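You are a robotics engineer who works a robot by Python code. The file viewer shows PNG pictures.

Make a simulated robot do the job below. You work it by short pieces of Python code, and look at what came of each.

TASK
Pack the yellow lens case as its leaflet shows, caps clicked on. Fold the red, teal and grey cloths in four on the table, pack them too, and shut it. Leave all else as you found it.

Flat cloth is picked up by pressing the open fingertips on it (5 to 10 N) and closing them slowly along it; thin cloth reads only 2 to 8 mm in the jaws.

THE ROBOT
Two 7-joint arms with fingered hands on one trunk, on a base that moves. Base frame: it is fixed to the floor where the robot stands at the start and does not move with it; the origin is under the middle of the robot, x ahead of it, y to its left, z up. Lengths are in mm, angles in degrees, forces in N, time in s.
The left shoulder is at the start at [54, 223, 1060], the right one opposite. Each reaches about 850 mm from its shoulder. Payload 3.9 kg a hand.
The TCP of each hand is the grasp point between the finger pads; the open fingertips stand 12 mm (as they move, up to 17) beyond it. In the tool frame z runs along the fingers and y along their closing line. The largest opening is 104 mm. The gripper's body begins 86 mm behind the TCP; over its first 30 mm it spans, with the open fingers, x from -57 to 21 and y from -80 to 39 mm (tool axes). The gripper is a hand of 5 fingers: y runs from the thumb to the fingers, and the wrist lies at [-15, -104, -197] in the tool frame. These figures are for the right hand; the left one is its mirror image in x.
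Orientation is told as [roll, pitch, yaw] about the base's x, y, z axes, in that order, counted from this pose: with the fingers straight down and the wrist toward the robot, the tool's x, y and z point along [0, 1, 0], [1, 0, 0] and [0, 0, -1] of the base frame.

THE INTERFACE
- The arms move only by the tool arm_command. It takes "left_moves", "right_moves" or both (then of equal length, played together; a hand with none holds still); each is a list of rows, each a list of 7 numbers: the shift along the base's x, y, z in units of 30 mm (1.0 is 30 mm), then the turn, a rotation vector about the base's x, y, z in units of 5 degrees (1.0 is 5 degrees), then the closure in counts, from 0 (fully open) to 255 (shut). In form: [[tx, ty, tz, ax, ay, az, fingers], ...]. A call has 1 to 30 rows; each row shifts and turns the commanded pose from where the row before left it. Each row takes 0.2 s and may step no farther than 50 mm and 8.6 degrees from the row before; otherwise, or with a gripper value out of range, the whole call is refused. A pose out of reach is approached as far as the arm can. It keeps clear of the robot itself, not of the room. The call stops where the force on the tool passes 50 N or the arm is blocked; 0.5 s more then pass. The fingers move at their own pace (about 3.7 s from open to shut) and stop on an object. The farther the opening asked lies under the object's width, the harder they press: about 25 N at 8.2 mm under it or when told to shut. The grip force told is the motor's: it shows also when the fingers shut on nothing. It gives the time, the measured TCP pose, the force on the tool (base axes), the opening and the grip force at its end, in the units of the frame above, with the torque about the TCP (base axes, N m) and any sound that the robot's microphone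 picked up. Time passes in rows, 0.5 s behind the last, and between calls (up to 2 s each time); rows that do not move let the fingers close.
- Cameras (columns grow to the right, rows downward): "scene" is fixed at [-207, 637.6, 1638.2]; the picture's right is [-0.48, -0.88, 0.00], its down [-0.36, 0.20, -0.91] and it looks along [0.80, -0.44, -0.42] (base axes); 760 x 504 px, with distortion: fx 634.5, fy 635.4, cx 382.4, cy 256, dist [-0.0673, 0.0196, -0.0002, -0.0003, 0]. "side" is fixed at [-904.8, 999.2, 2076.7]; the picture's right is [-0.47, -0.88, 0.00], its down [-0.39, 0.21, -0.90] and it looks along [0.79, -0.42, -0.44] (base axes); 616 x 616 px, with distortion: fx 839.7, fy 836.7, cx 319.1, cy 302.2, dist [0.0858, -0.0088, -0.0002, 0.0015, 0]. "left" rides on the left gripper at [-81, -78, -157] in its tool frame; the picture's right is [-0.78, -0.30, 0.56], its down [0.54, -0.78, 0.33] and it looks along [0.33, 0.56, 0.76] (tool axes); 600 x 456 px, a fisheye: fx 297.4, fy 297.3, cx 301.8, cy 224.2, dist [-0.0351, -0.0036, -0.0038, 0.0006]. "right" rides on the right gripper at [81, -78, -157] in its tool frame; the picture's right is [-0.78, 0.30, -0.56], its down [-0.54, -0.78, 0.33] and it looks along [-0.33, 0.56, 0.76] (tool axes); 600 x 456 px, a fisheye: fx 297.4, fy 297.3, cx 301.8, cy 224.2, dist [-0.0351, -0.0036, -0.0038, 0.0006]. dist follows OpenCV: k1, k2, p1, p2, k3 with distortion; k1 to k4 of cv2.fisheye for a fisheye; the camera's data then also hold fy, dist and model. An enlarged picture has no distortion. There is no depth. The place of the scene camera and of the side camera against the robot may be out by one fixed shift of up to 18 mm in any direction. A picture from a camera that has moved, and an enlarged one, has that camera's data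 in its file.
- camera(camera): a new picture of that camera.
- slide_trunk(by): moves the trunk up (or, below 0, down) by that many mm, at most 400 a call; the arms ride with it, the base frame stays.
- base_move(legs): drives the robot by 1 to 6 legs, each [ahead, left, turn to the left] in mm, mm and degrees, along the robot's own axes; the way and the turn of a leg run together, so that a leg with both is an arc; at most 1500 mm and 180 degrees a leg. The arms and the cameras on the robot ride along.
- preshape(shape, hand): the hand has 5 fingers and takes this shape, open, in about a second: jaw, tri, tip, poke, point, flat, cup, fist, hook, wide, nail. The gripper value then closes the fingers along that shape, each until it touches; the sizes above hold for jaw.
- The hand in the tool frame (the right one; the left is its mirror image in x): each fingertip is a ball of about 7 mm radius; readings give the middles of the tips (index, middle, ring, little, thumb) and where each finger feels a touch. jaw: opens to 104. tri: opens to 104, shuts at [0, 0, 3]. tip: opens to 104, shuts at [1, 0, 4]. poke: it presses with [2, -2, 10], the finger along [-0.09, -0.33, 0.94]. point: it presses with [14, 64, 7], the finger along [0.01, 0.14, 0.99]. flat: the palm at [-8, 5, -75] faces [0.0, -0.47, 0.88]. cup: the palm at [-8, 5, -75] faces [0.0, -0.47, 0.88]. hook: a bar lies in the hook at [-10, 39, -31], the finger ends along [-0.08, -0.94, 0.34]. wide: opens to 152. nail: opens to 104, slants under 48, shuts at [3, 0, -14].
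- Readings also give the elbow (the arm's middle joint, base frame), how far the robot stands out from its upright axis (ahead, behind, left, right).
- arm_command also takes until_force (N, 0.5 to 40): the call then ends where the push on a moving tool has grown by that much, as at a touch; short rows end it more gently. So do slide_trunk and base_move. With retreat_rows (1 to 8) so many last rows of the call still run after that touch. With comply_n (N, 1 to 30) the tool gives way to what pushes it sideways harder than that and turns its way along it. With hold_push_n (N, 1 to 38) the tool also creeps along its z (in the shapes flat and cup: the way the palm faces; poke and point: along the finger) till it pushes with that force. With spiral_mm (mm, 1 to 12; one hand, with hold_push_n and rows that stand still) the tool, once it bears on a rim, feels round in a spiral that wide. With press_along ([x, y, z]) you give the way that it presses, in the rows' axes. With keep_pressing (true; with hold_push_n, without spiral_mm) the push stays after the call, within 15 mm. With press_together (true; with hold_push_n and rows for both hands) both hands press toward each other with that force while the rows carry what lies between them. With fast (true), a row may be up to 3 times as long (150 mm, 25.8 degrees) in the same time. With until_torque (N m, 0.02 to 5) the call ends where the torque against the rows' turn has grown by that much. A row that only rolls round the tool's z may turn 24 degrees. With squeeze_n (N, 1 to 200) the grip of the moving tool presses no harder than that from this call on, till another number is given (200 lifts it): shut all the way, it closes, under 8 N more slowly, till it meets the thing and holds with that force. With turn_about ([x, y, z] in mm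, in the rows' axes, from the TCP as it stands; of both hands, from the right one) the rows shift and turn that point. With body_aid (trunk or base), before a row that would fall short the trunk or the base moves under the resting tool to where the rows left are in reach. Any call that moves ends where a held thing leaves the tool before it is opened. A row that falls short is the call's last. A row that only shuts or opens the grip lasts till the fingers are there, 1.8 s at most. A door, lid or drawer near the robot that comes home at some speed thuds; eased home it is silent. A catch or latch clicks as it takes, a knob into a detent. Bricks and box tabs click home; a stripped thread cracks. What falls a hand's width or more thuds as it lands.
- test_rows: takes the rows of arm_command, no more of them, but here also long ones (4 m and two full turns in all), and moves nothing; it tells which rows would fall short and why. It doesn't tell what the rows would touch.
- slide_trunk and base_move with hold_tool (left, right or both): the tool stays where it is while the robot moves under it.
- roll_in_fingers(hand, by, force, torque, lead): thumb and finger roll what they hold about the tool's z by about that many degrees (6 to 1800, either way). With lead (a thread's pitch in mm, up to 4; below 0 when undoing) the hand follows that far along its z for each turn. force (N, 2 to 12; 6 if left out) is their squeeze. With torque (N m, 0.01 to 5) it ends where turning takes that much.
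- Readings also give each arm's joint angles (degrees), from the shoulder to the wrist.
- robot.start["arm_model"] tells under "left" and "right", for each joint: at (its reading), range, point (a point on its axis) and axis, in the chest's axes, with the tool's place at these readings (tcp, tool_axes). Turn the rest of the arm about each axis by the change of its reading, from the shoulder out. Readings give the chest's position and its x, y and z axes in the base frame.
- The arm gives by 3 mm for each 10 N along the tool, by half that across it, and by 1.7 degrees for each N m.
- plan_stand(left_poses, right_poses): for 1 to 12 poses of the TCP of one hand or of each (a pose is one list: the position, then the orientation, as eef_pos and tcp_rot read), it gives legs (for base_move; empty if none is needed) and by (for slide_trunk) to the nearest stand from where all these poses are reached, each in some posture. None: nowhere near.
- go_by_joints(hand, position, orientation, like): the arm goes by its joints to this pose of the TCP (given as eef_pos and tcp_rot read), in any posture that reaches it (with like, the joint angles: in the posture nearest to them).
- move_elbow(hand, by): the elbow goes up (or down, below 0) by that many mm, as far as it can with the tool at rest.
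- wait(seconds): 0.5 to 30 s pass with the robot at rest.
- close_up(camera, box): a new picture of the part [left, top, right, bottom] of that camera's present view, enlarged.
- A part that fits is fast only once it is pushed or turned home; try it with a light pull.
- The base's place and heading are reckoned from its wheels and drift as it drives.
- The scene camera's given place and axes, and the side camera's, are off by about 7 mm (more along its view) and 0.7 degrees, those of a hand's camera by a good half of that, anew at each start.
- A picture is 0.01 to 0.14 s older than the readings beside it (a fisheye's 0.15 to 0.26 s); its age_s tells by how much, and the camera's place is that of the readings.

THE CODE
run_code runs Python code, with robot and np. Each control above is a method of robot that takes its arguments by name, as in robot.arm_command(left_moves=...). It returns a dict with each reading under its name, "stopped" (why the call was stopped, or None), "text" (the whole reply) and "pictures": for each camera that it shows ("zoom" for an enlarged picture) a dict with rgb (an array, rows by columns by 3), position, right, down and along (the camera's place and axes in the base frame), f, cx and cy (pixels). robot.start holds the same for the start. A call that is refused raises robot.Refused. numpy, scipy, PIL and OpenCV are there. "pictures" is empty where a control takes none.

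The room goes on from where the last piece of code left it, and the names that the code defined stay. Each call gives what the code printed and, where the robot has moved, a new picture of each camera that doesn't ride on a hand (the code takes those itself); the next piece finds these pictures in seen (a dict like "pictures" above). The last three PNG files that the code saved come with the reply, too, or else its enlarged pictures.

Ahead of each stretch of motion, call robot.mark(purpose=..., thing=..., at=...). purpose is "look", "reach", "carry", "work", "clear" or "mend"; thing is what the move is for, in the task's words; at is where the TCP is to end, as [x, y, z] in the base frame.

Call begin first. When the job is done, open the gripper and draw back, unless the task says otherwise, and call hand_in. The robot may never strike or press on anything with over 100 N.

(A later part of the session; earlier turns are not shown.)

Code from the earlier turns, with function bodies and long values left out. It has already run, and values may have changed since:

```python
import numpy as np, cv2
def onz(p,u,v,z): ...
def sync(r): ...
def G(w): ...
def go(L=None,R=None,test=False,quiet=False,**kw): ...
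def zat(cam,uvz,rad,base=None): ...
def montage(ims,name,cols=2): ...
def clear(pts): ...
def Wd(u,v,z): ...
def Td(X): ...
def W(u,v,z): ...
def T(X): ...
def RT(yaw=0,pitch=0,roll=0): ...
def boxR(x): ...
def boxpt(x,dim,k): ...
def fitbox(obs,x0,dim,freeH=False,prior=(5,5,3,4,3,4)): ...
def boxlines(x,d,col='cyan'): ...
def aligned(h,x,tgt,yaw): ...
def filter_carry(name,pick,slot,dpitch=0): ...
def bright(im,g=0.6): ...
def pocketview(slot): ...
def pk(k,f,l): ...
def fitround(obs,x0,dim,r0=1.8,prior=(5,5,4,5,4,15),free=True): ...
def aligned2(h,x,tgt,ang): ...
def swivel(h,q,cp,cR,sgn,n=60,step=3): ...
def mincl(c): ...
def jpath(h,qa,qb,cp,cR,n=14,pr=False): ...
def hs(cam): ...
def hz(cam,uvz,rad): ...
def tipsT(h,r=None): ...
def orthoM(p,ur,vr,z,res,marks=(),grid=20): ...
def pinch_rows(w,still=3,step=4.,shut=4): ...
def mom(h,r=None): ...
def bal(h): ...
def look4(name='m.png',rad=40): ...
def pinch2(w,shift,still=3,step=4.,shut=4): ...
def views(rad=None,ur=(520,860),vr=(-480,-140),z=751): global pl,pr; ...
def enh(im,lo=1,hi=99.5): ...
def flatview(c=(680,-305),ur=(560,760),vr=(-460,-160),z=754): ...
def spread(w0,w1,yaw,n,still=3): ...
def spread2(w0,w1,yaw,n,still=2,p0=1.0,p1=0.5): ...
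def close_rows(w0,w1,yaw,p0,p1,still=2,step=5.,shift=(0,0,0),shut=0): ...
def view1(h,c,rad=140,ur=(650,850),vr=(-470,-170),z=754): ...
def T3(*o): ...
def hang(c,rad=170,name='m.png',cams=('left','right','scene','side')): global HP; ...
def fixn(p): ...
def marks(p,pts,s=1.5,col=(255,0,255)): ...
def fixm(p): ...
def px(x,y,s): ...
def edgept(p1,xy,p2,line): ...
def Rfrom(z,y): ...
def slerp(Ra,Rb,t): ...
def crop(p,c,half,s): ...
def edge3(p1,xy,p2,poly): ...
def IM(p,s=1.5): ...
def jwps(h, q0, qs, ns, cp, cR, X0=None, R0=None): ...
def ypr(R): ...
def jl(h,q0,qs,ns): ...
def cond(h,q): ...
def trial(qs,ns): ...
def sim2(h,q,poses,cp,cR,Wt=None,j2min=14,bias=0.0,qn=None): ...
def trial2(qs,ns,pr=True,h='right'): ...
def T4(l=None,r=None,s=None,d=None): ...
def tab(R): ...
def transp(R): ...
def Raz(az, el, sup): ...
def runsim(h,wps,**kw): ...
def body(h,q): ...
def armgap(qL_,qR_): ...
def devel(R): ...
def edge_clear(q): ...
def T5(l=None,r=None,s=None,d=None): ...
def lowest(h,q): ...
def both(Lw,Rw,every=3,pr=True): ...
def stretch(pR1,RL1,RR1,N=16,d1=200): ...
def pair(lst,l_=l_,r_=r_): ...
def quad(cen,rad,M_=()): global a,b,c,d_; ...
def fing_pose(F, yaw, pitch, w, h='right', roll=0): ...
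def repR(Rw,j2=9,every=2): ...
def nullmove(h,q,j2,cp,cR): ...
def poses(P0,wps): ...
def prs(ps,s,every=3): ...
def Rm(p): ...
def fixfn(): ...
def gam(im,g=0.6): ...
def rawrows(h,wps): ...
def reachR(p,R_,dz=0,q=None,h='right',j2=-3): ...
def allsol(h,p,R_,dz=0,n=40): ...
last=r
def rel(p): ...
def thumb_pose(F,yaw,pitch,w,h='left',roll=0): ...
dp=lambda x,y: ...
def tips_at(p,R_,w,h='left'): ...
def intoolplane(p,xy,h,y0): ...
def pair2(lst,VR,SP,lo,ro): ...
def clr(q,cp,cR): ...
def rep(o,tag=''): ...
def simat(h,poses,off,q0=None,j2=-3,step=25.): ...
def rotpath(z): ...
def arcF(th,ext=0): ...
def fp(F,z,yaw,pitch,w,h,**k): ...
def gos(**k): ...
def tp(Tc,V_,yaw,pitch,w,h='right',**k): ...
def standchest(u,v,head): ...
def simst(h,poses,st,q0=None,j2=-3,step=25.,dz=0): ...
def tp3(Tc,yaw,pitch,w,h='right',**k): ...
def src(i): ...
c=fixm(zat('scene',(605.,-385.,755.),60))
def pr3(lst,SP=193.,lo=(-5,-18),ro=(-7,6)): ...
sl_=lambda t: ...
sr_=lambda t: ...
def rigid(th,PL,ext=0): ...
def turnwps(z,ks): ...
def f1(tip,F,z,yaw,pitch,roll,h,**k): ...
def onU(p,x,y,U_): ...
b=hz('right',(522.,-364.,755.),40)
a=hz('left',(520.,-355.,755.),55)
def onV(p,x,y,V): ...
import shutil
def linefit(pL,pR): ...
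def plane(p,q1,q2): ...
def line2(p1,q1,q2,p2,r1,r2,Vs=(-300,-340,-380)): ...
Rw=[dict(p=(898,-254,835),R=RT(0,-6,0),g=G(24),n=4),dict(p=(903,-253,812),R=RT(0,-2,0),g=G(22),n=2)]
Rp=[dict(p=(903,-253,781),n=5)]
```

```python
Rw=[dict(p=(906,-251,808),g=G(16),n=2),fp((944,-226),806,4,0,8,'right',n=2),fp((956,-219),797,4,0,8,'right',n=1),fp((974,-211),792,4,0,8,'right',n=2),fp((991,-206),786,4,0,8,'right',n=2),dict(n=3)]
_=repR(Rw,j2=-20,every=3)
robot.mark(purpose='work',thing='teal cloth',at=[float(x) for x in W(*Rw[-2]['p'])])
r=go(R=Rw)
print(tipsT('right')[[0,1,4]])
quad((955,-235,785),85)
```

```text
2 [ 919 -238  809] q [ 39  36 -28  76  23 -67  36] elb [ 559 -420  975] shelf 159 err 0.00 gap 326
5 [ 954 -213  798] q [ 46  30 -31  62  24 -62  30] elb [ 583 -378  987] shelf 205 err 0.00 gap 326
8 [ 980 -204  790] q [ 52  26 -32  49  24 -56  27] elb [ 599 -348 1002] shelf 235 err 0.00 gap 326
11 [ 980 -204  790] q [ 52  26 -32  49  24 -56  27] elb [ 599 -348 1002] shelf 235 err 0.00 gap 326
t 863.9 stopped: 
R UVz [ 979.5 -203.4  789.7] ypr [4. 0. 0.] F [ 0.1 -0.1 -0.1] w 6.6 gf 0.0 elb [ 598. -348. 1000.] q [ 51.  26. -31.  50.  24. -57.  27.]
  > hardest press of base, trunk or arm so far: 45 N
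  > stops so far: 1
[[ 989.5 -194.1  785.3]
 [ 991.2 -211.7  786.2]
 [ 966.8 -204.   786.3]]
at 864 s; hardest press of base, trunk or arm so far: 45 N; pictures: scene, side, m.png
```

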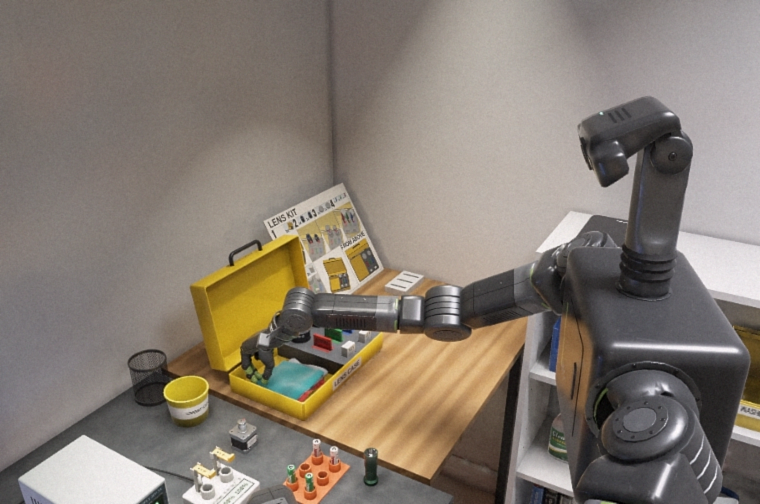

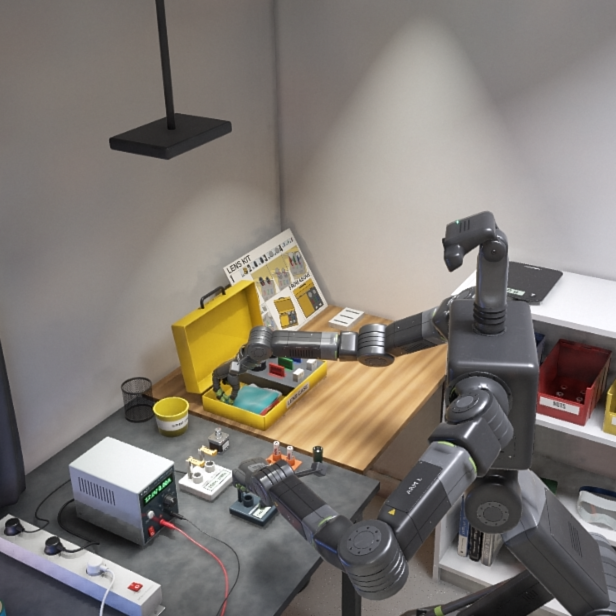

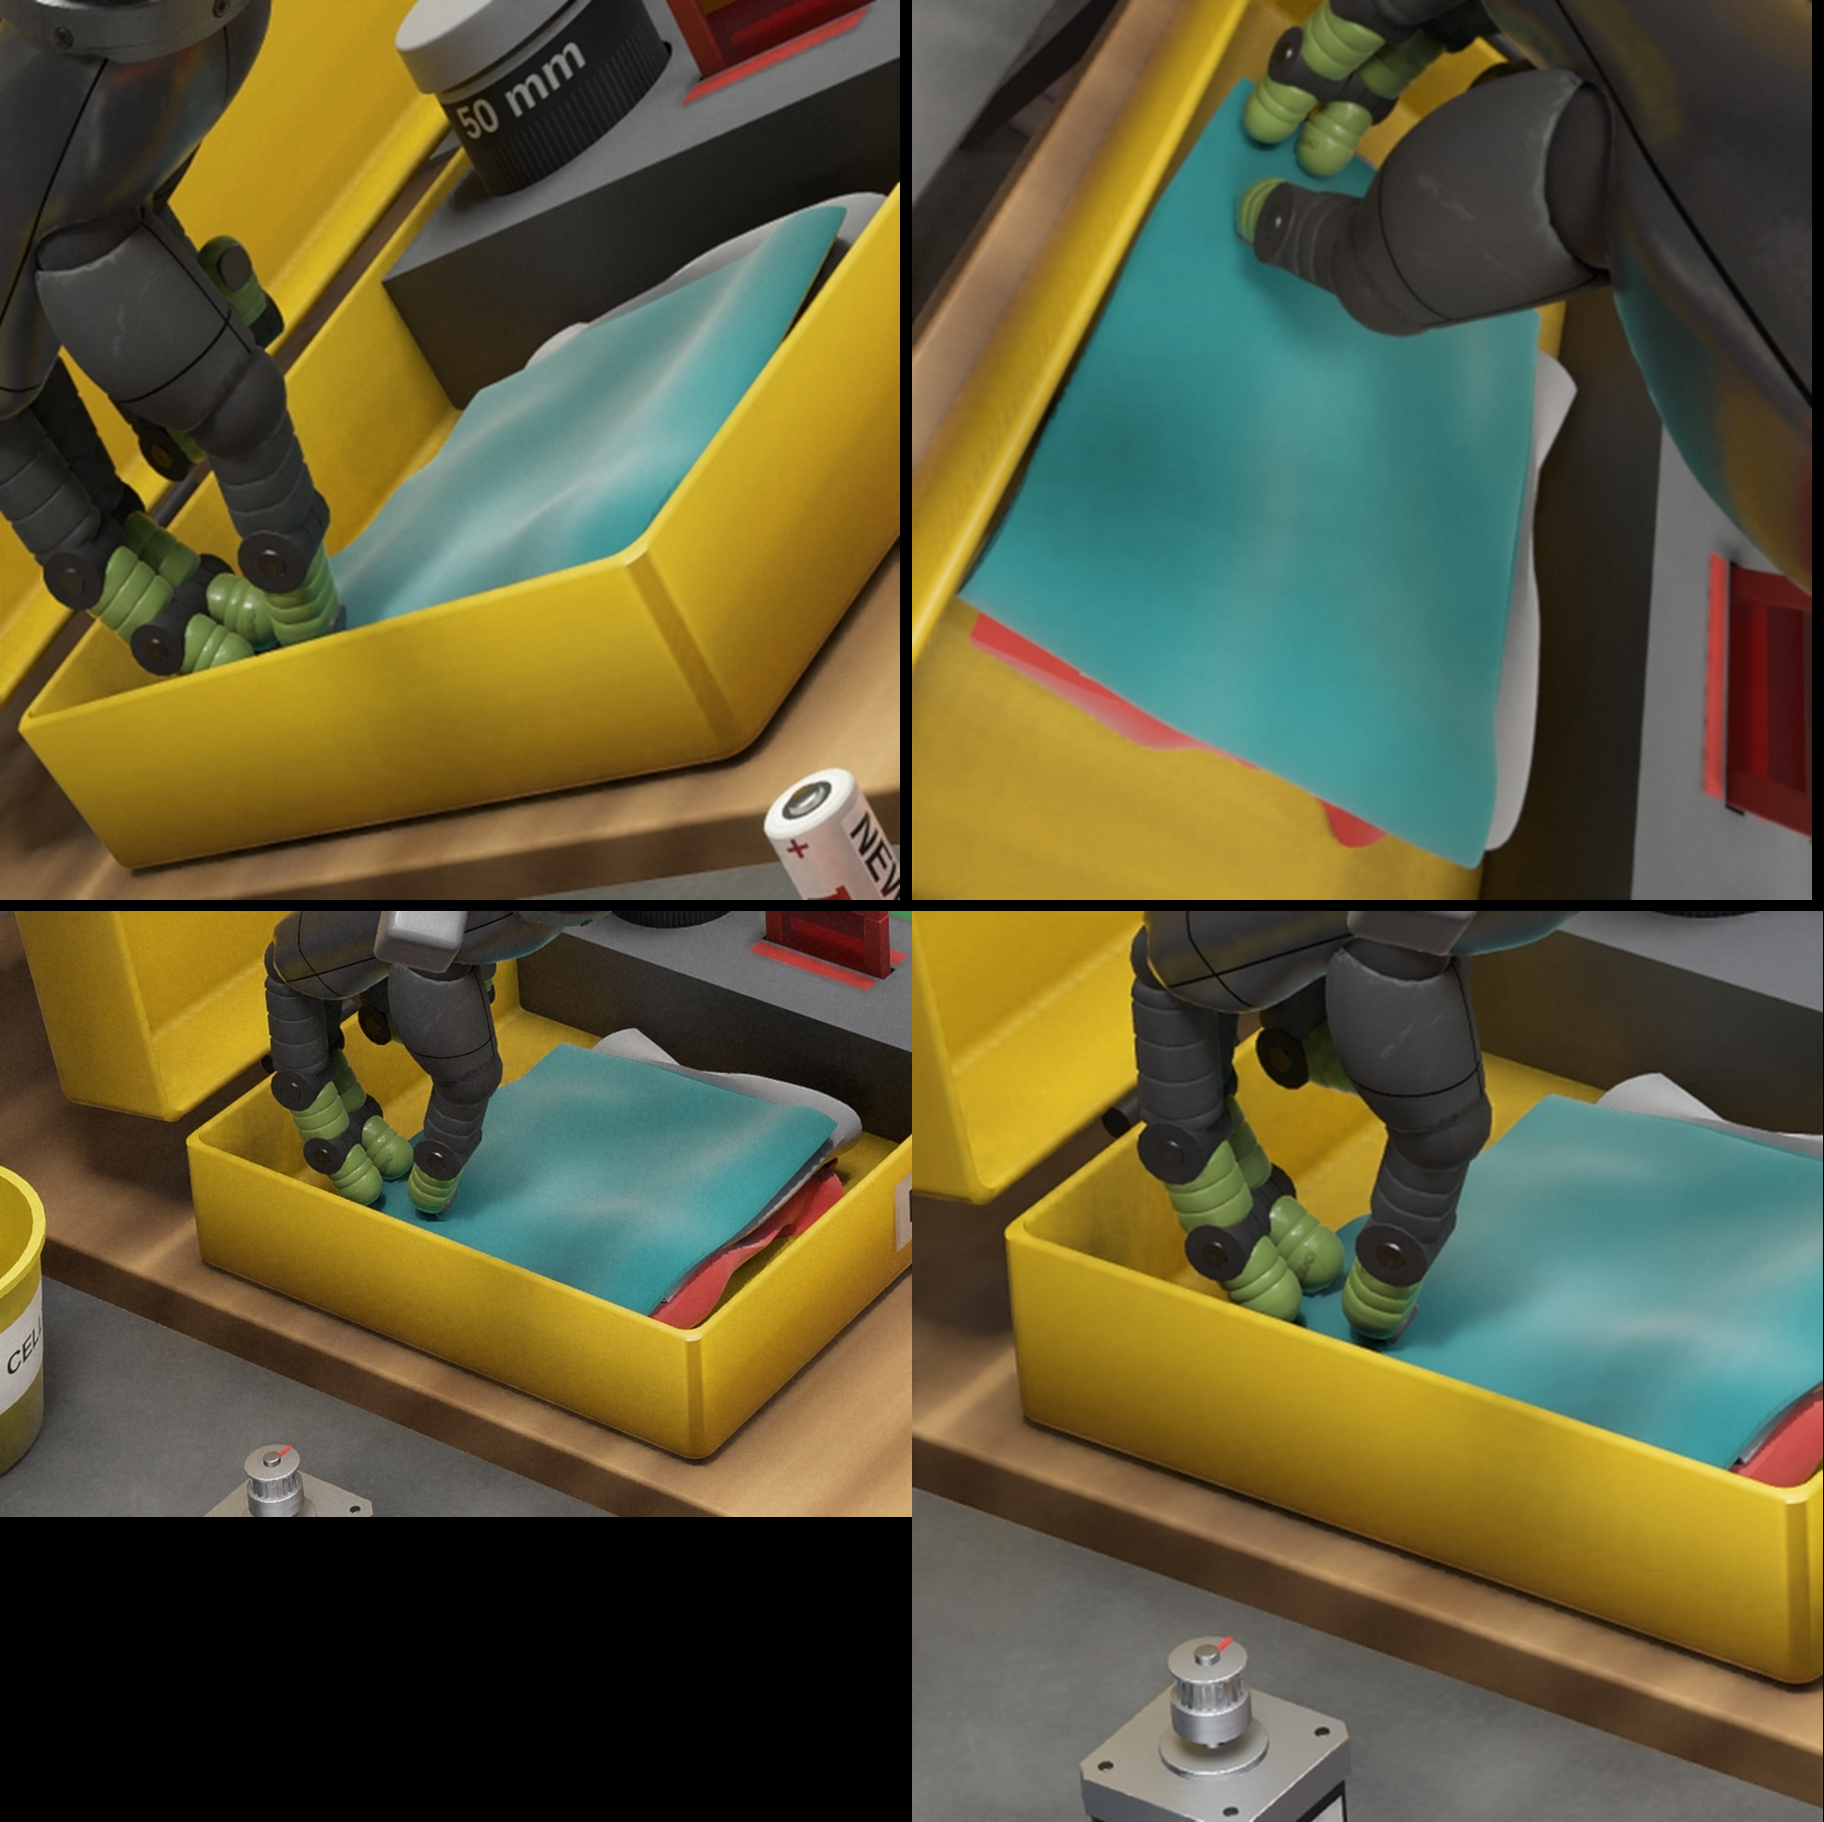

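```python
HG=np.array([1051.,801.]); RB=237.5; TH0=17.1; TH1=-83.1
def barpos(th): return HG+RB*np.array([np.sin(np.radians(th)),np.cos(np.radians(th))])
def lidpose(th,V,yaw,w,pitch=None,off=(1.,-6.),back=0,**k):
    if pitch is None: pitch=P0+(P1-P0)*(TH0-th)/(TH0-TH1)
    R_=RT(yaw,pitch,0); B=barpos(th)
    p_=np.array([B[0],V,B[1]])-Td(R_@np.array([0,off[0],off[1]+back]))
    return dict(p=tuple(p_),R=R_,g=G(w),**k)
P0,P1=-27,-55
for V_,yw in [(-325,0),(-322,-6)]:
    Ra_=[dict(p=(976,-206,830),g=G(10),n=2),dict(p=(985,-260,960),R=RT(yw,-20,0),g=G(18),n=4),dict(p=(1040,V_+10,1068),R=RT(yw,-27,0),g=G(20),n=4),lidpose(TH0,V_,yw,20,back=36,n=2),lidpose(TH0,V_,yw,4,n=4)]
    Rb_=[lidpose(th,V_,yw,4,n=1) for th in np.linspace(TH0,TH1,21)[1:]]
    print(V_,yw); _=repR(Ra_+Rb_,j2=-20,every=3)
```

```text
-325 0
2 [ 978 -220  862] q [ 50  32 -29  65  22 -64  31] elb [ 594 -383 1004] shelf 203 err 0.00 gap 326
5 [ 985 -260  960] q [ 46  40 -25  83  16 -65  38] elb [ 580 -433 1010] shelf 151 err 0.00 gap 326
8 [1026 -301 1041] q [ 55  43 -23  76  21 -62  30] elb [ 600 -438 1049] shelf 153 err 0.00 gap 326
11 [1106 -325 1054] q [ 71  36 -26  45  24 -46  16] elb [ 636 -388 1100] shelf 215 err 0.00 gap 326
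14 [1119 -325 1030] q [ 72  33 -26  37  24 -40  14] elb [ 640 -375 1104] shelf 228 err 0.00 gap 326
17 [1082 -325 1031] q [ 60  40 -24  59  21 -47  24] elb [ 614 -417 1061] shelf 179 err 0.00 gap 326
20 [1021 -325 1031] q [ 45  46 -19  83  15 -52  35] elb [ 572 -467 1025] shelf 117 err 0.00 gap 326
23 [ 961 -325 1014] q [ 28  50 -12 100   7 -53  46] elb [ 524 -503  999] shelf 73 err 0.00 gap 326
26 [ 908 -325  983] q [ 12  49  -5 111  -5 -51  54] elb [ 471 -521  971] shelf 54 err 0.00 gap 326
29 [ 865 -325  939] q [ -2  42   0 115 -21 -44  61] elb [ 410 -515  936] shelf 60 err 0.00 gap 326
32 [ 835 -325  885] q [-10  29   4 112 -40 -31  68] elb [ 348 -478  898] shelf 97 err 0.00 gap 326
35 [ 820 -325  825] q [-10   4  19 102 -73  -4  81] elb [ 296 -361  858] shelf 214 err 0.00 gap 326
-322 -6
2 [ 978 -220  862] q [ 50  31 -29  65  21 -65  32] elb [ 595 -381 1004] shelf 205 err 0.00 gap 326
5 [ 985 -260  960] q [ 47  38 -26  82  10 -69  44] elb [ 584 -422 1009] shelf 163 err 0.00 gap 326
8 [1026 -299 1041] q [ 56  41 -24  76  14 -66  36] elb [ 605 -426 1047] shelf 166 err 0.00 gap 326
11 [1106 -320 1054] q [ 71  34 -27  46  15 -49  26] elb [ 638 -377 1099] shelf 225 err 0.00 gap 326
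14 [1119 -322 1030] q [ 72  32 -27  38  14 -43  25] elb [ 641 -365 1103] shelf 235 err 0.00 gap 326
17 [1082 -322 1031] q [ 61  38 -25  59  12 -50  33] elb [ 618 -406 1060] shelf 189 err 0.00 gap 326
20 [1021 -322 1031] q [ 46  45 -21  83   7 -57  43] elb [ 578 -456 1025] shelf 129 err 0.00 gap 326
23 [ 961 -322 1014] q [ 32  49 -17 100   0 -60  53] elb [ 534 -493 1000] shelf 83 err 0.00 gap 326
26 [ 908 -322  983] q [ 16  50 -12 111 -11 -59  62] elb [ 486 -517  978] shelf 58 err 0.00 gap 326
29 [ 865 -322  939] q [  2  46 -10 115 -27 -55  72] elb [ 434 -523  953] shelf 52 err 0.00 gap 326
32 [ 835 -322  885] q [ -7  39  -9 113 -47 -49  83] elb [ 385 -511  926] shelf 64 err 0.00 gap 326
35 [ 820 -322  825] q [-10  32 -11 102 -71 -44 102] elb [ 355 -488  905] shelf 87 err 0.00 gap 326
at 864 s; hardest press of base, trunk or arm so far: 45 N; pictures: none, as the robot has not moved
```

```python
V_,yw=-326,-5
RB=240.5; TH0=17.0
Ra_=[dict(p=(977,-205,826),n=2),dict(p=(985,-260,960),R=RT(yw,-20,0),g=G(20),n=4),dict(p=(1040,V_+10,1068),R=RT(yw,-27,0),g=G(20),n=4),lidpose(TH0,V_,yw,20,back=42,n=2)]
robot.mark(purpose='reach',thing='lens case lid',at=[float(x) for x in W(*Ra_[-1]['p'])])
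r=gos(R=Ra_)
print(tipsT('right')[[0,1,4]])
quad((945,-250,780),100); shutil.copy('m.png','g.png')
quad((1115,-335,1035),70)
```

```text
t 866.7 stopped: 
R UVz [1105.  -324.5 1062.8] ypr [ -5.  -27.   -0.2] F [-0.2 -0.2  0.3] w 19.2 gf 0.0 elb [ 637. -384. 1103.] q [ 71.  35. -28.  47.  17. -50.  24.]
  > hardest press of base, trunk or arm so far: 45 N
  > stops so far: 1
[[1122.7 -318.4 1067.4]
 [1121.3 -334.1 1066.6]
 [1089.3 -323.5 1051.9]]
at 867 s; hardest press of base, trunk or arm so far: 45 N; pictures: scene, side, g.png, m.png
```

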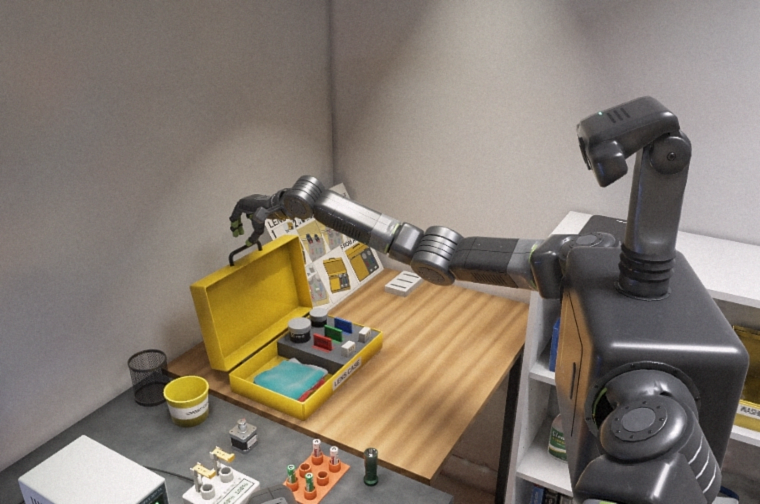

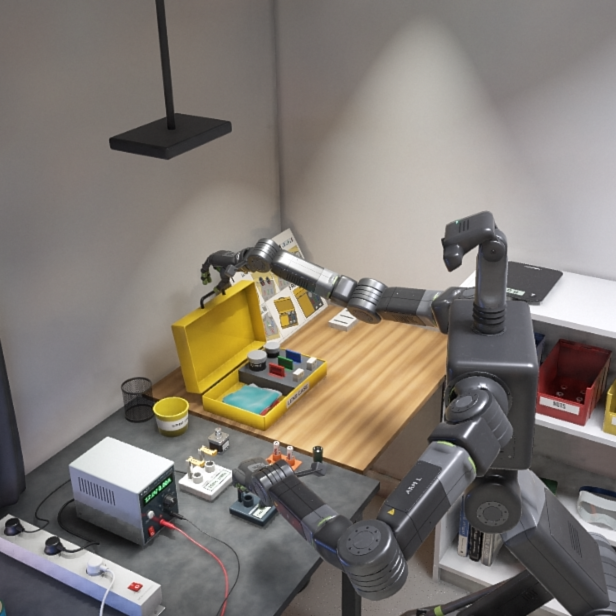

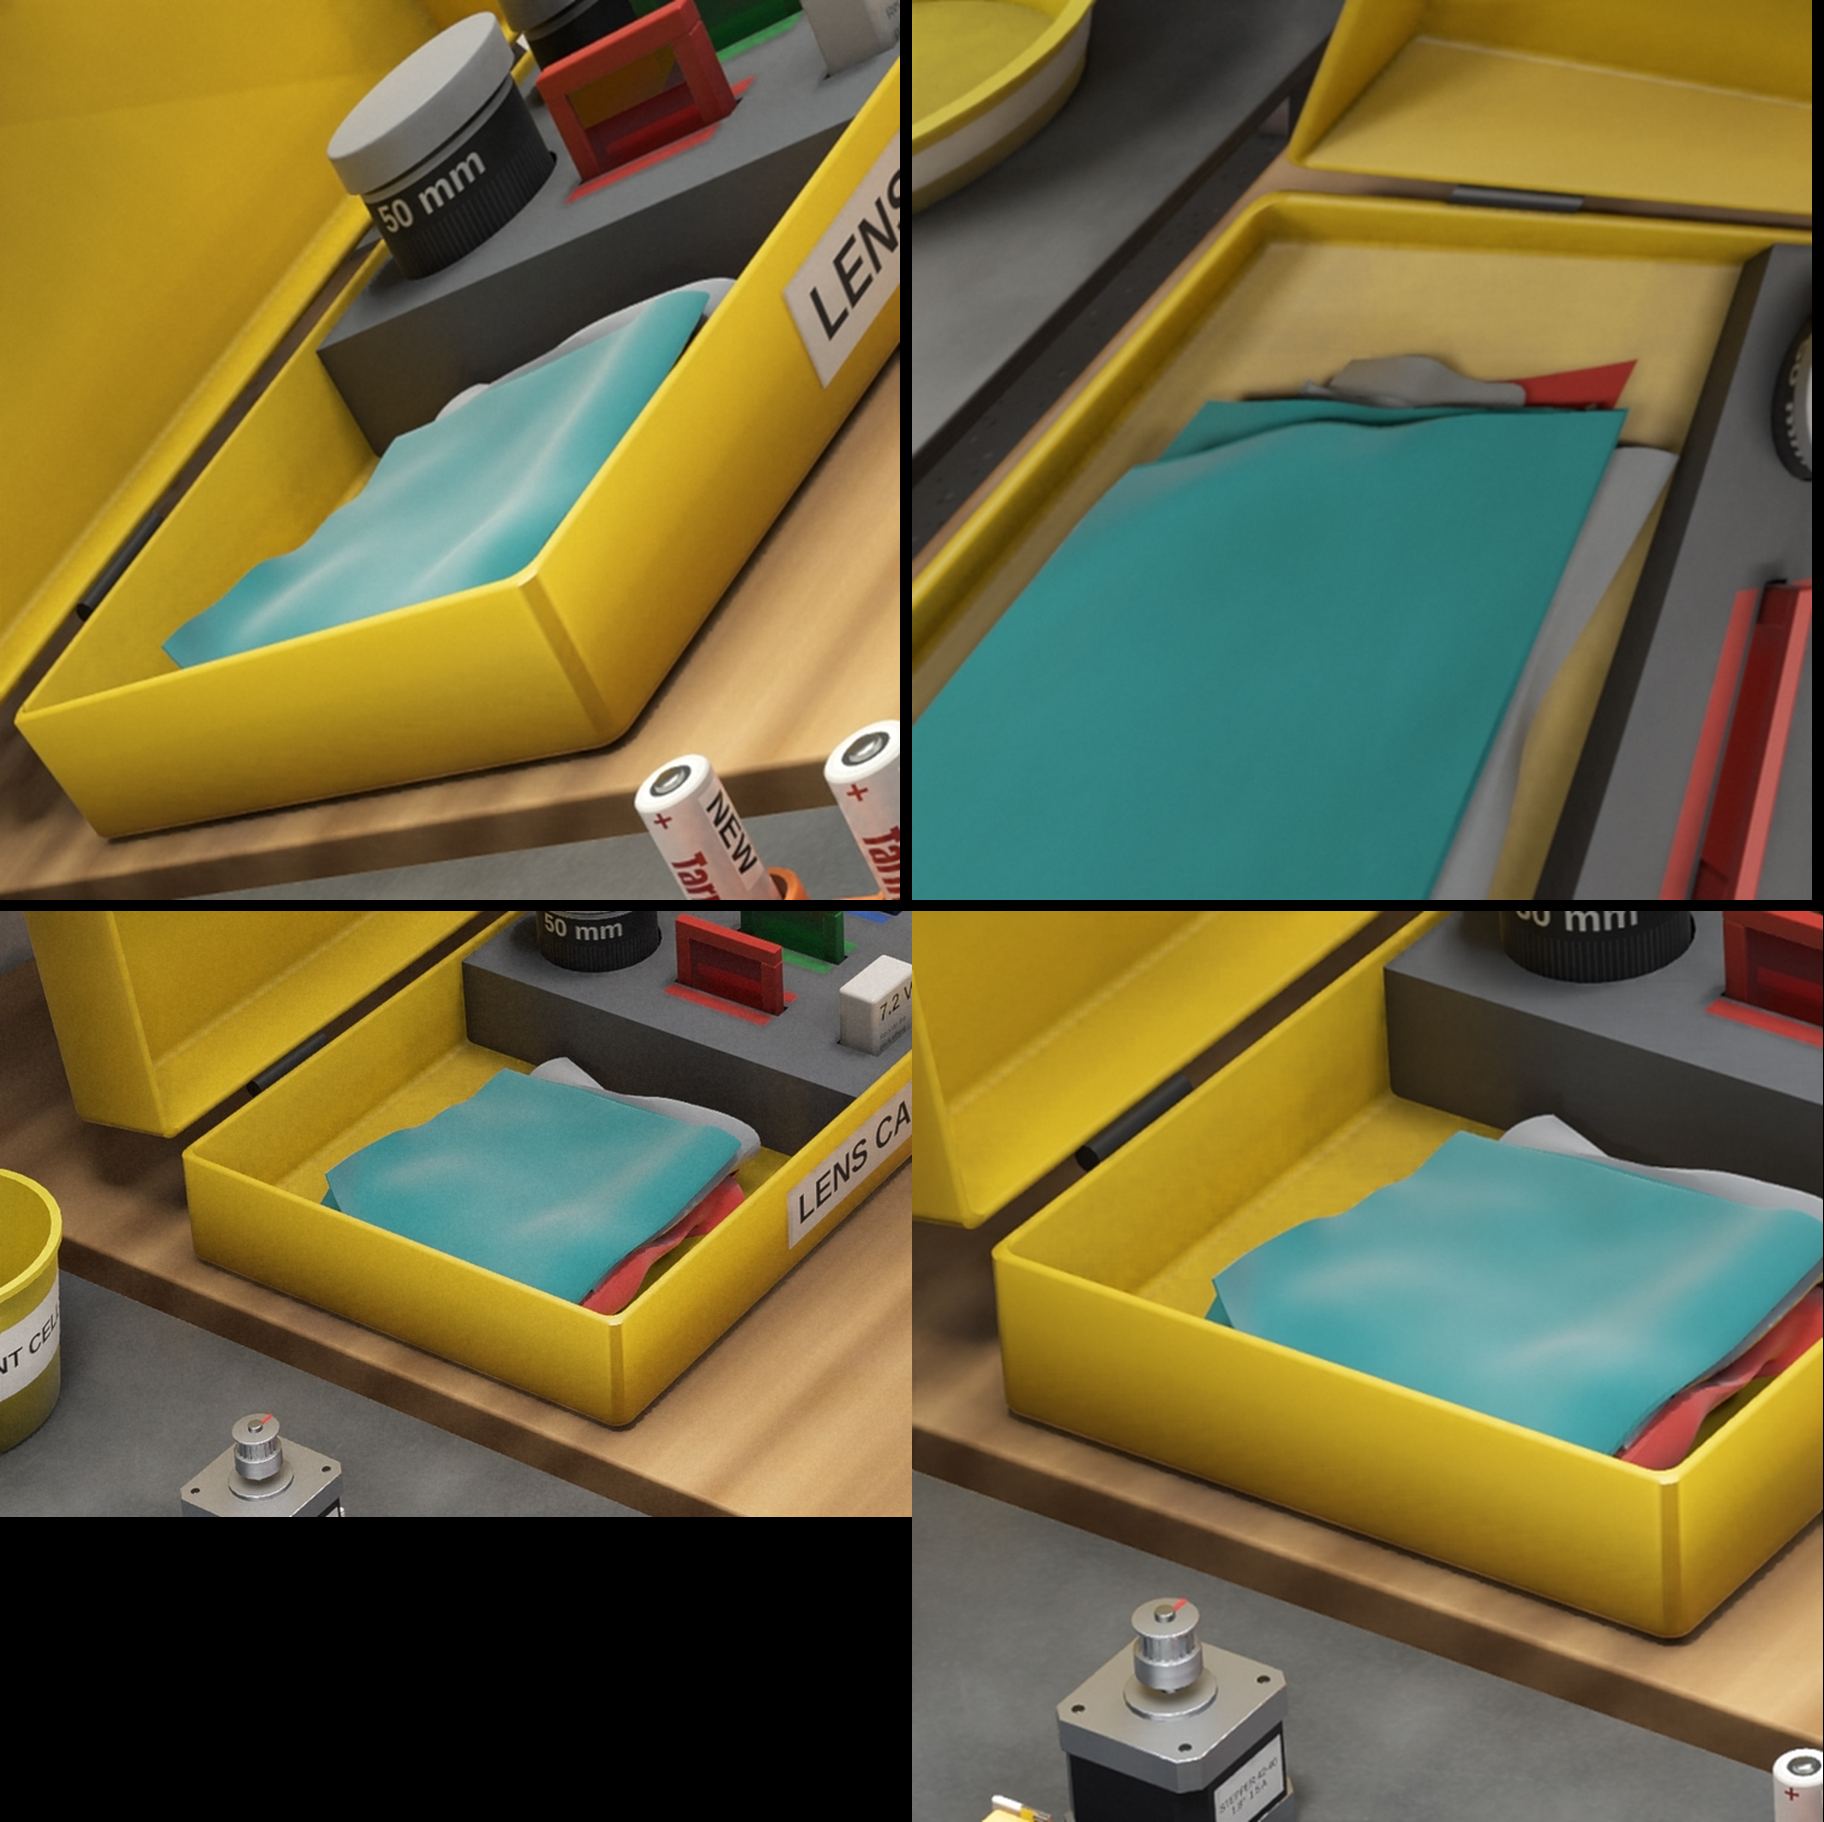

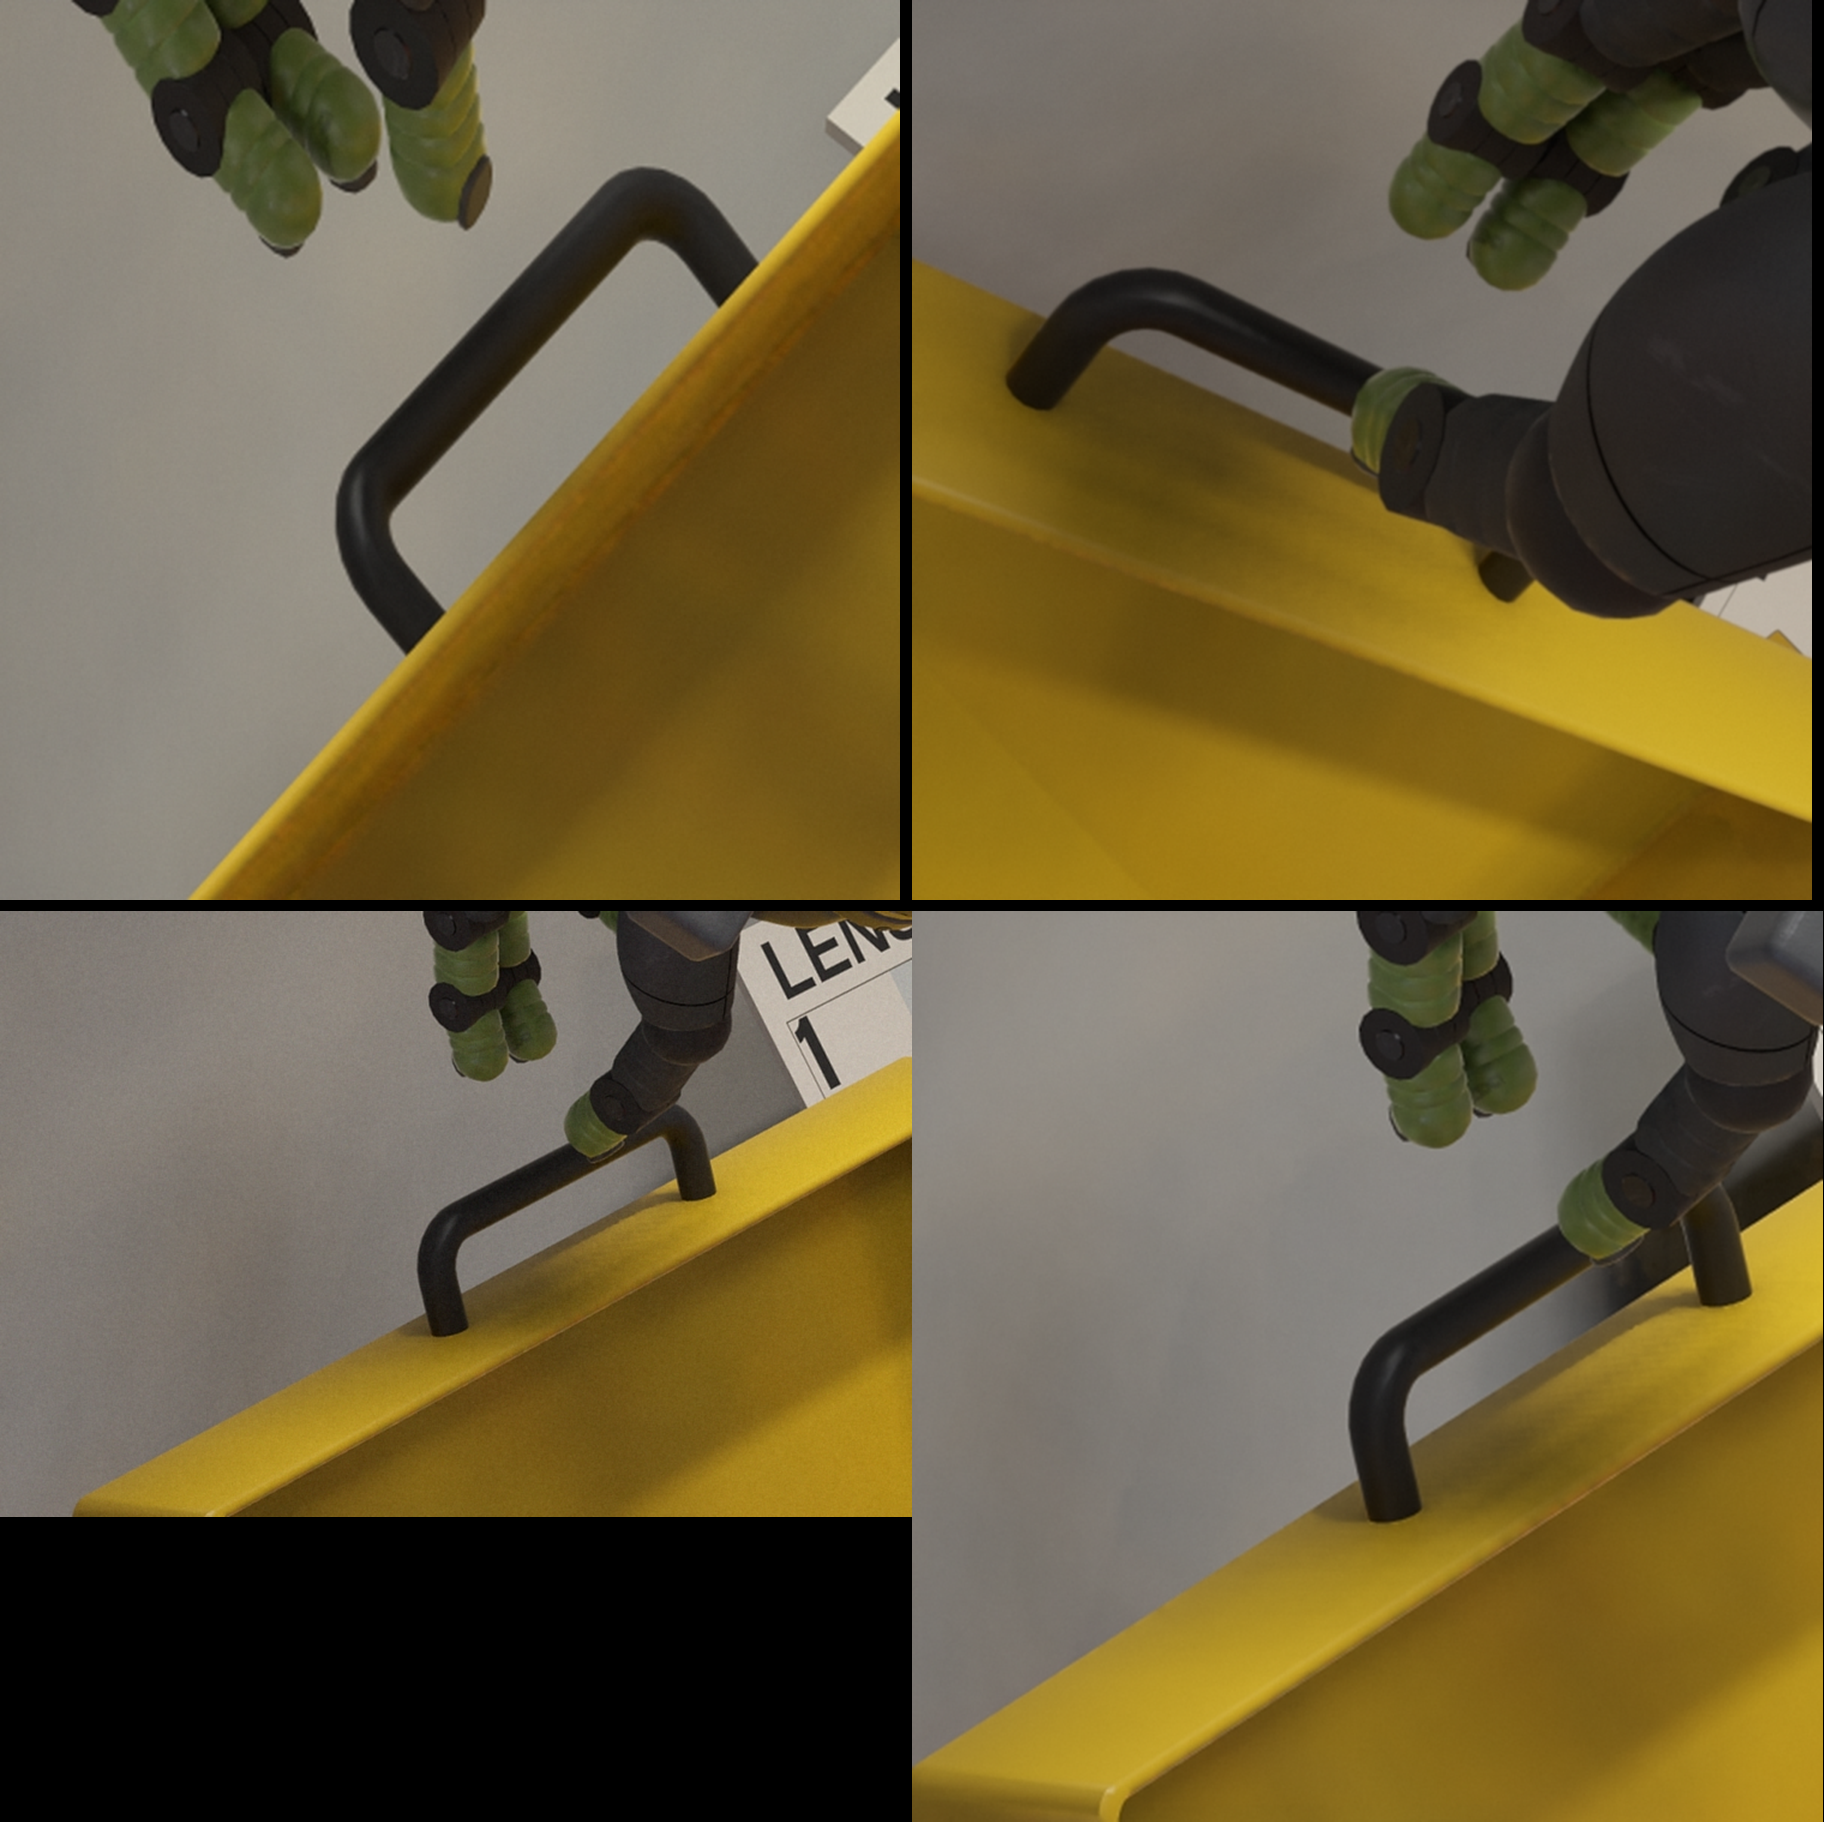

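```python
print('bar L/R',line2(a,px(400,460,1.5),px(600,243,1.5),b,px(1195-912,311,1.5),px(1345-912,383,1.5)))
print('rim L/R',line2(a,px(200,893,1.5),px(895,122,1.5),b,px(915-912,485,1.5),px(1808-912,817,1.5)))
print('left bend',T5(l=(362,520),r=(1135,298)))
print('post foot left',T5(r=(1035,388),s=(448,1327),d=(1394,1512)),'right',T5(r=(1503,582),s=(697,1190),d=(1725,1295)))
print('idx',T5(l=(281,205),r=(1428,200)),'mid',T5(l=(342,135),r=(1511,250)),tipsT('right')[[0,1]])
print('dia',np.linalg.norm(onU(b,*px(1280-912,322,1.5),1119)-onU(b,*px(1258-912,369,1.5),1119)), np.linalg.norm(onU(a,*px(480,334,1.5),1119)-onU(a,*px(518,370,1.5),1119)))
p1=fixm(zat('scene',(1110.,-700.,880.),210)); p2=fixm(zat('scene',(945.,-420.,810.),110)); p3=hz('left',(945,-420,810),110)
montage([marks(p1,(),1.2),marks(p2,(),1.2),marks(p3,())],'o.png')
```

```text
bar L/R ([array([1118.7, -300. , 1031.3]), array([1119. , -340. , 1031.2]), array([1119.2, -380. , 1031.1])], np.float64(44.6))
rim L/R ([array([1086.5, -300. , 1009.9]), array([1086.7, -340. , 1009.9]), array([1086.9, -380. , 1009.9])], np.float64(53.8))
left bend (array([1117.1, -290.5, 1029.4]), [0.4, 0.4])
post foot left (array([1119.4, -289.9,  996.8]), [1.9, 1.7, 1.2]) right (array([1129.7, -402.8,  990. ]), [0.7, 1.0, 1.3])
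idx (array([1123.6, -318.3, 1069.2]), [0.2, 0.2]) mid (array([1122.1, -335.5, 1069.6]), [0.1, 0.1]) [[1122.7 -318.4 1067.4]
 [1121.3 -334.1 1066.6]]
dia 11.9997479330988 8.355357240429683
at 867 s; hardest press of base, trunk or arm so far: 45 N; pictures: o.png
```

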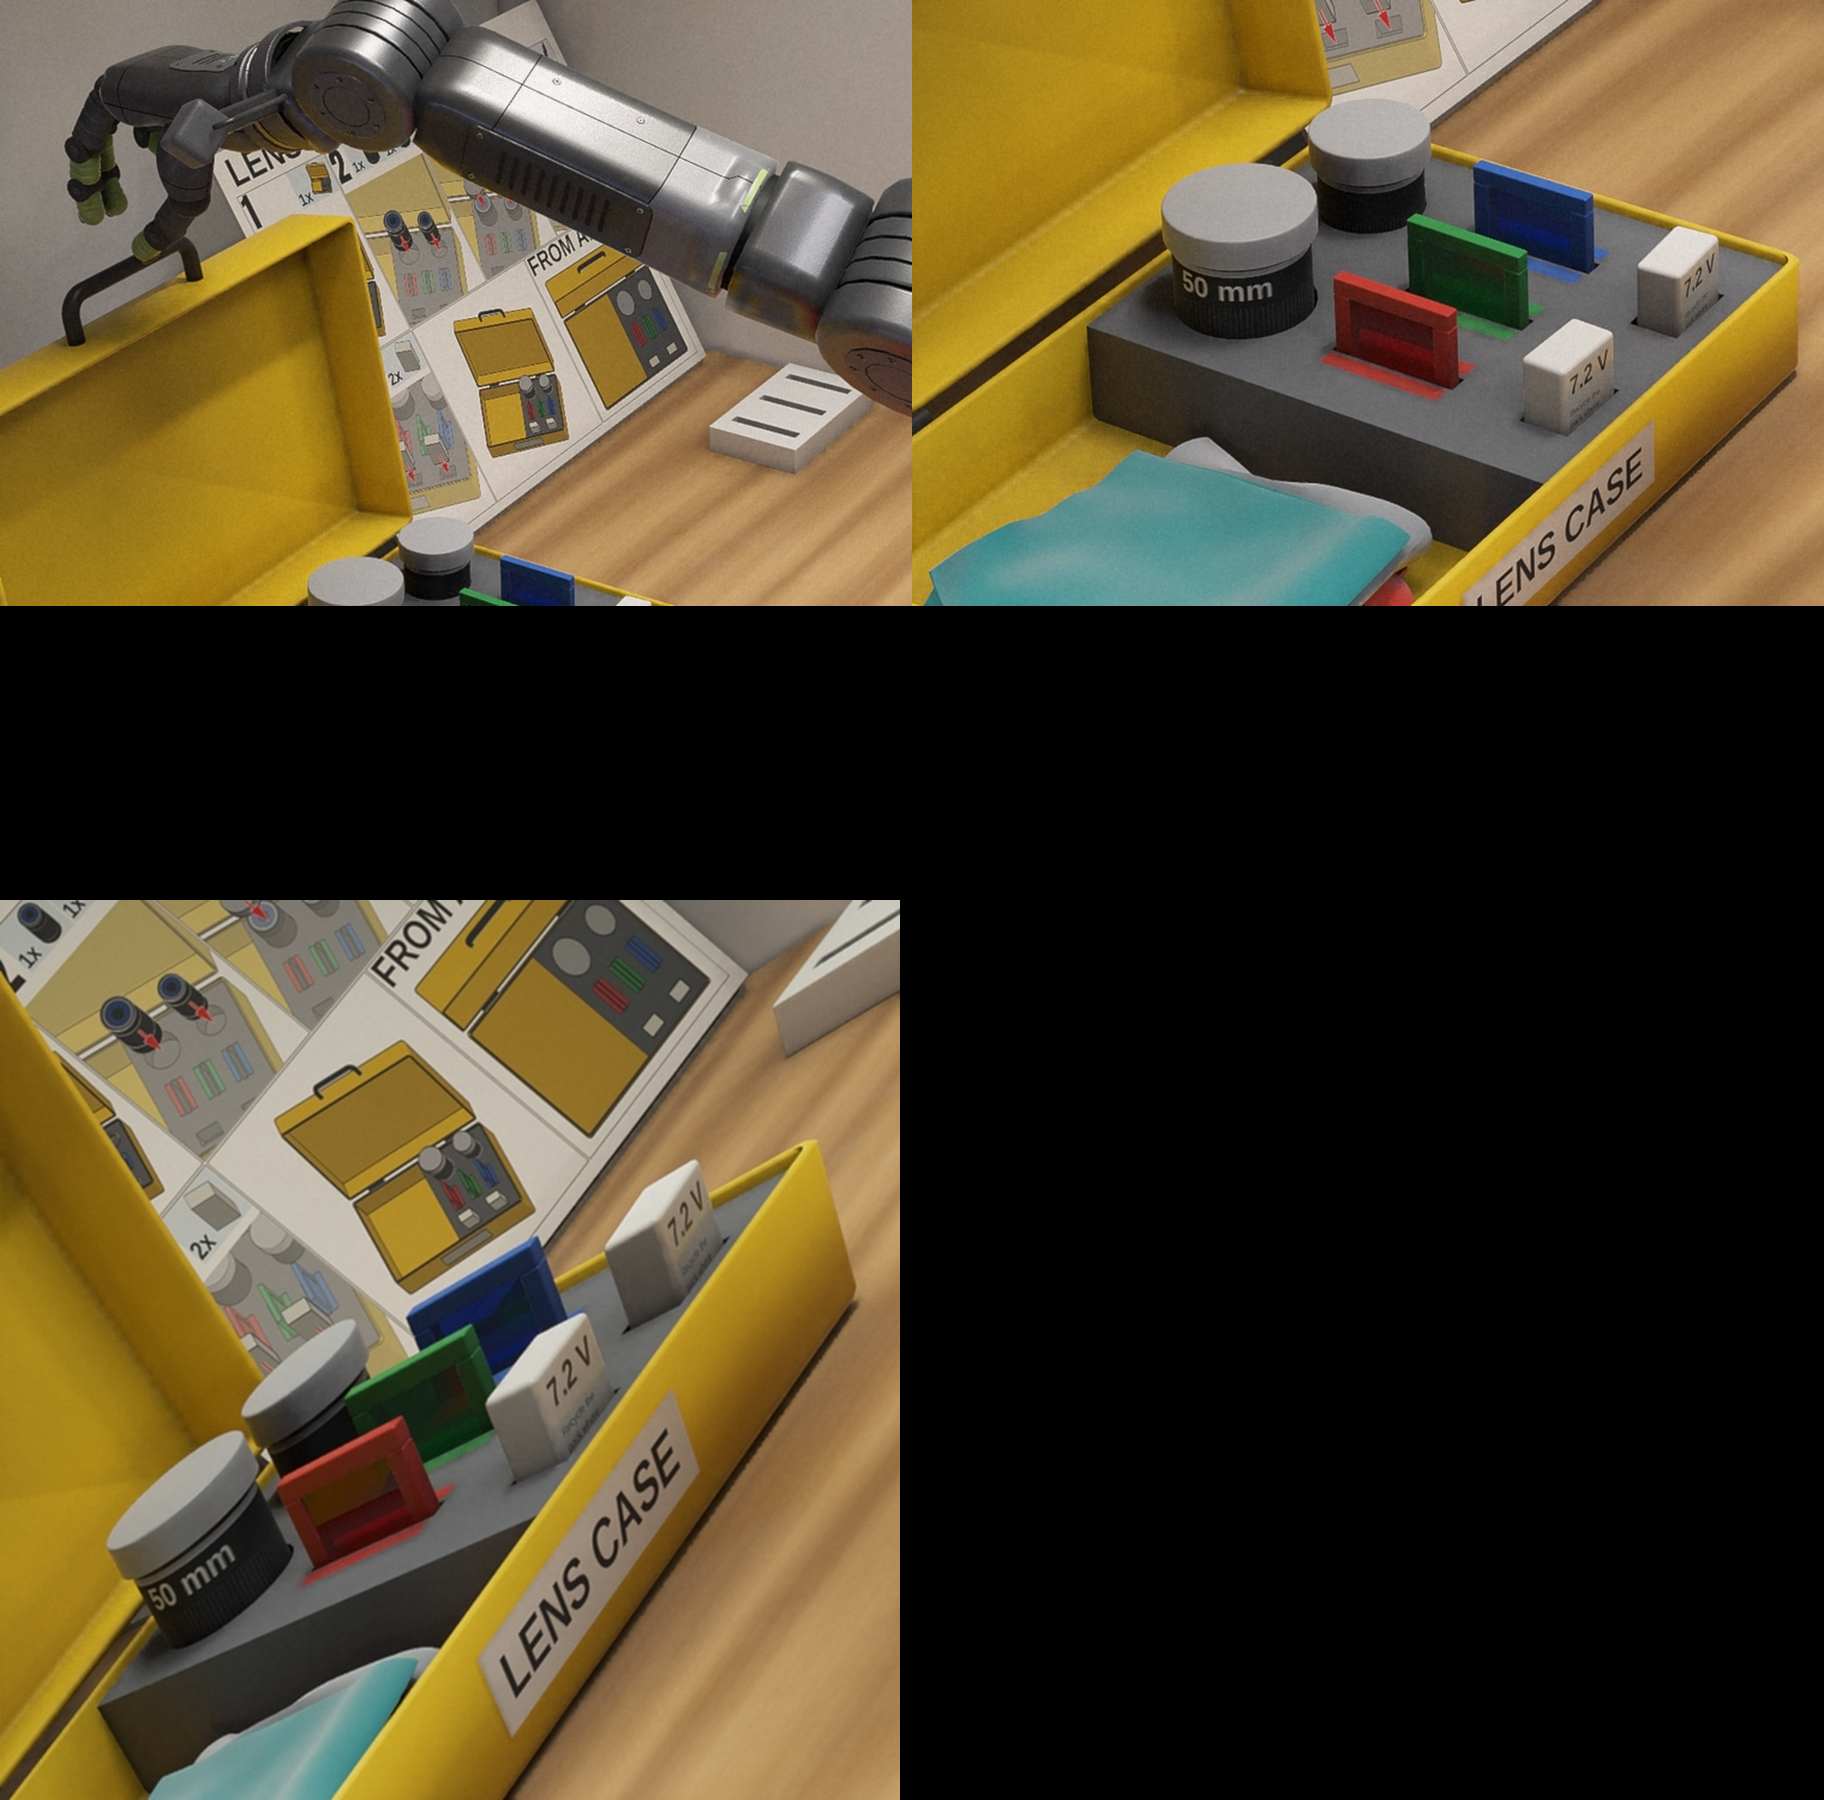

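```python
HG=np.array([1050.5,800.5]); RB=239.3; TH0=16.5; TH1=-83.3
V_,yw=-329,-4
Ra_=[lidpose(TH0,V_,yw,19,back=4,n=4),lidpose(TH0,V_,yw,6,n=3)]
robot.mark(purpose='reach',thing='lens case lid',at=[float(x) for x in W(*Ra_[-1]['p'])])
r=gos(R=Ra_,squeeze_n=7)
print(tipsT('right')[[0,1,4]]); print(r['text'][-600:])
quad((1115,-330,1030),60)
```

```text
t 868.6 stopped: 
R UVz [1120.3 -329.3 1023.3] ypr [ -4.  -26.9  -0.3] F [-3.   0.2 -0.3] w 8.8 gf 6.8 elb [ 640. -371. 1102.] q [ 72.  33. -28.  37.  18. -41.  21.]
  > right_touch: [[7.0, 2.0, -1.7], [-8.8, 2.6, -1.1], -, -, [0.9, -6.0, -3.0]]
  > hardest press of base, trunk or arm so far: 45 N
  > stops so far: 1
[[1127.5 -322.3 1025. ]
 [1127.6 -337.7 1025.6]
 [1112.2 -328.5 1017.4]]
 [-36.3, -6.8, -66.4], [0.3, -9.9, 1.6]]
right_touch: [[7.0, 2.0, -1.7], [-8.8, 2.6, -1.1], -, -, [0.9, -6.0, -3.0]]
right_joint angles: [71.8, 32.9, -27.5, 37.1, 18.2, -41.2, 21.3]
right_elbow: [744.0, 12.0, 1102.0]
right joints allow a turn about the tool's z of: [40.0, -20.0]
trunk travel left (down, up): [-297.0, 95.0]
robot x, y, heading: [254.0, 10.0, 53.5]
stands out: [780.0, 370.0, 560.0, 580.0]
chest position: [245.0, -3.8, 1182.8]
chest axes: [[0.591, 0.8059, -0.0349], [-0.8064, 0.5913, 0.0003], [0.0208, 0.028, 0.9994]]
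hardest press of base, trunk or arm so far: 45 N
stops so far: 1
at 869 s; hardest press of base, trunk or arm so far: 45 N; pictures: scene, side, m.png
```

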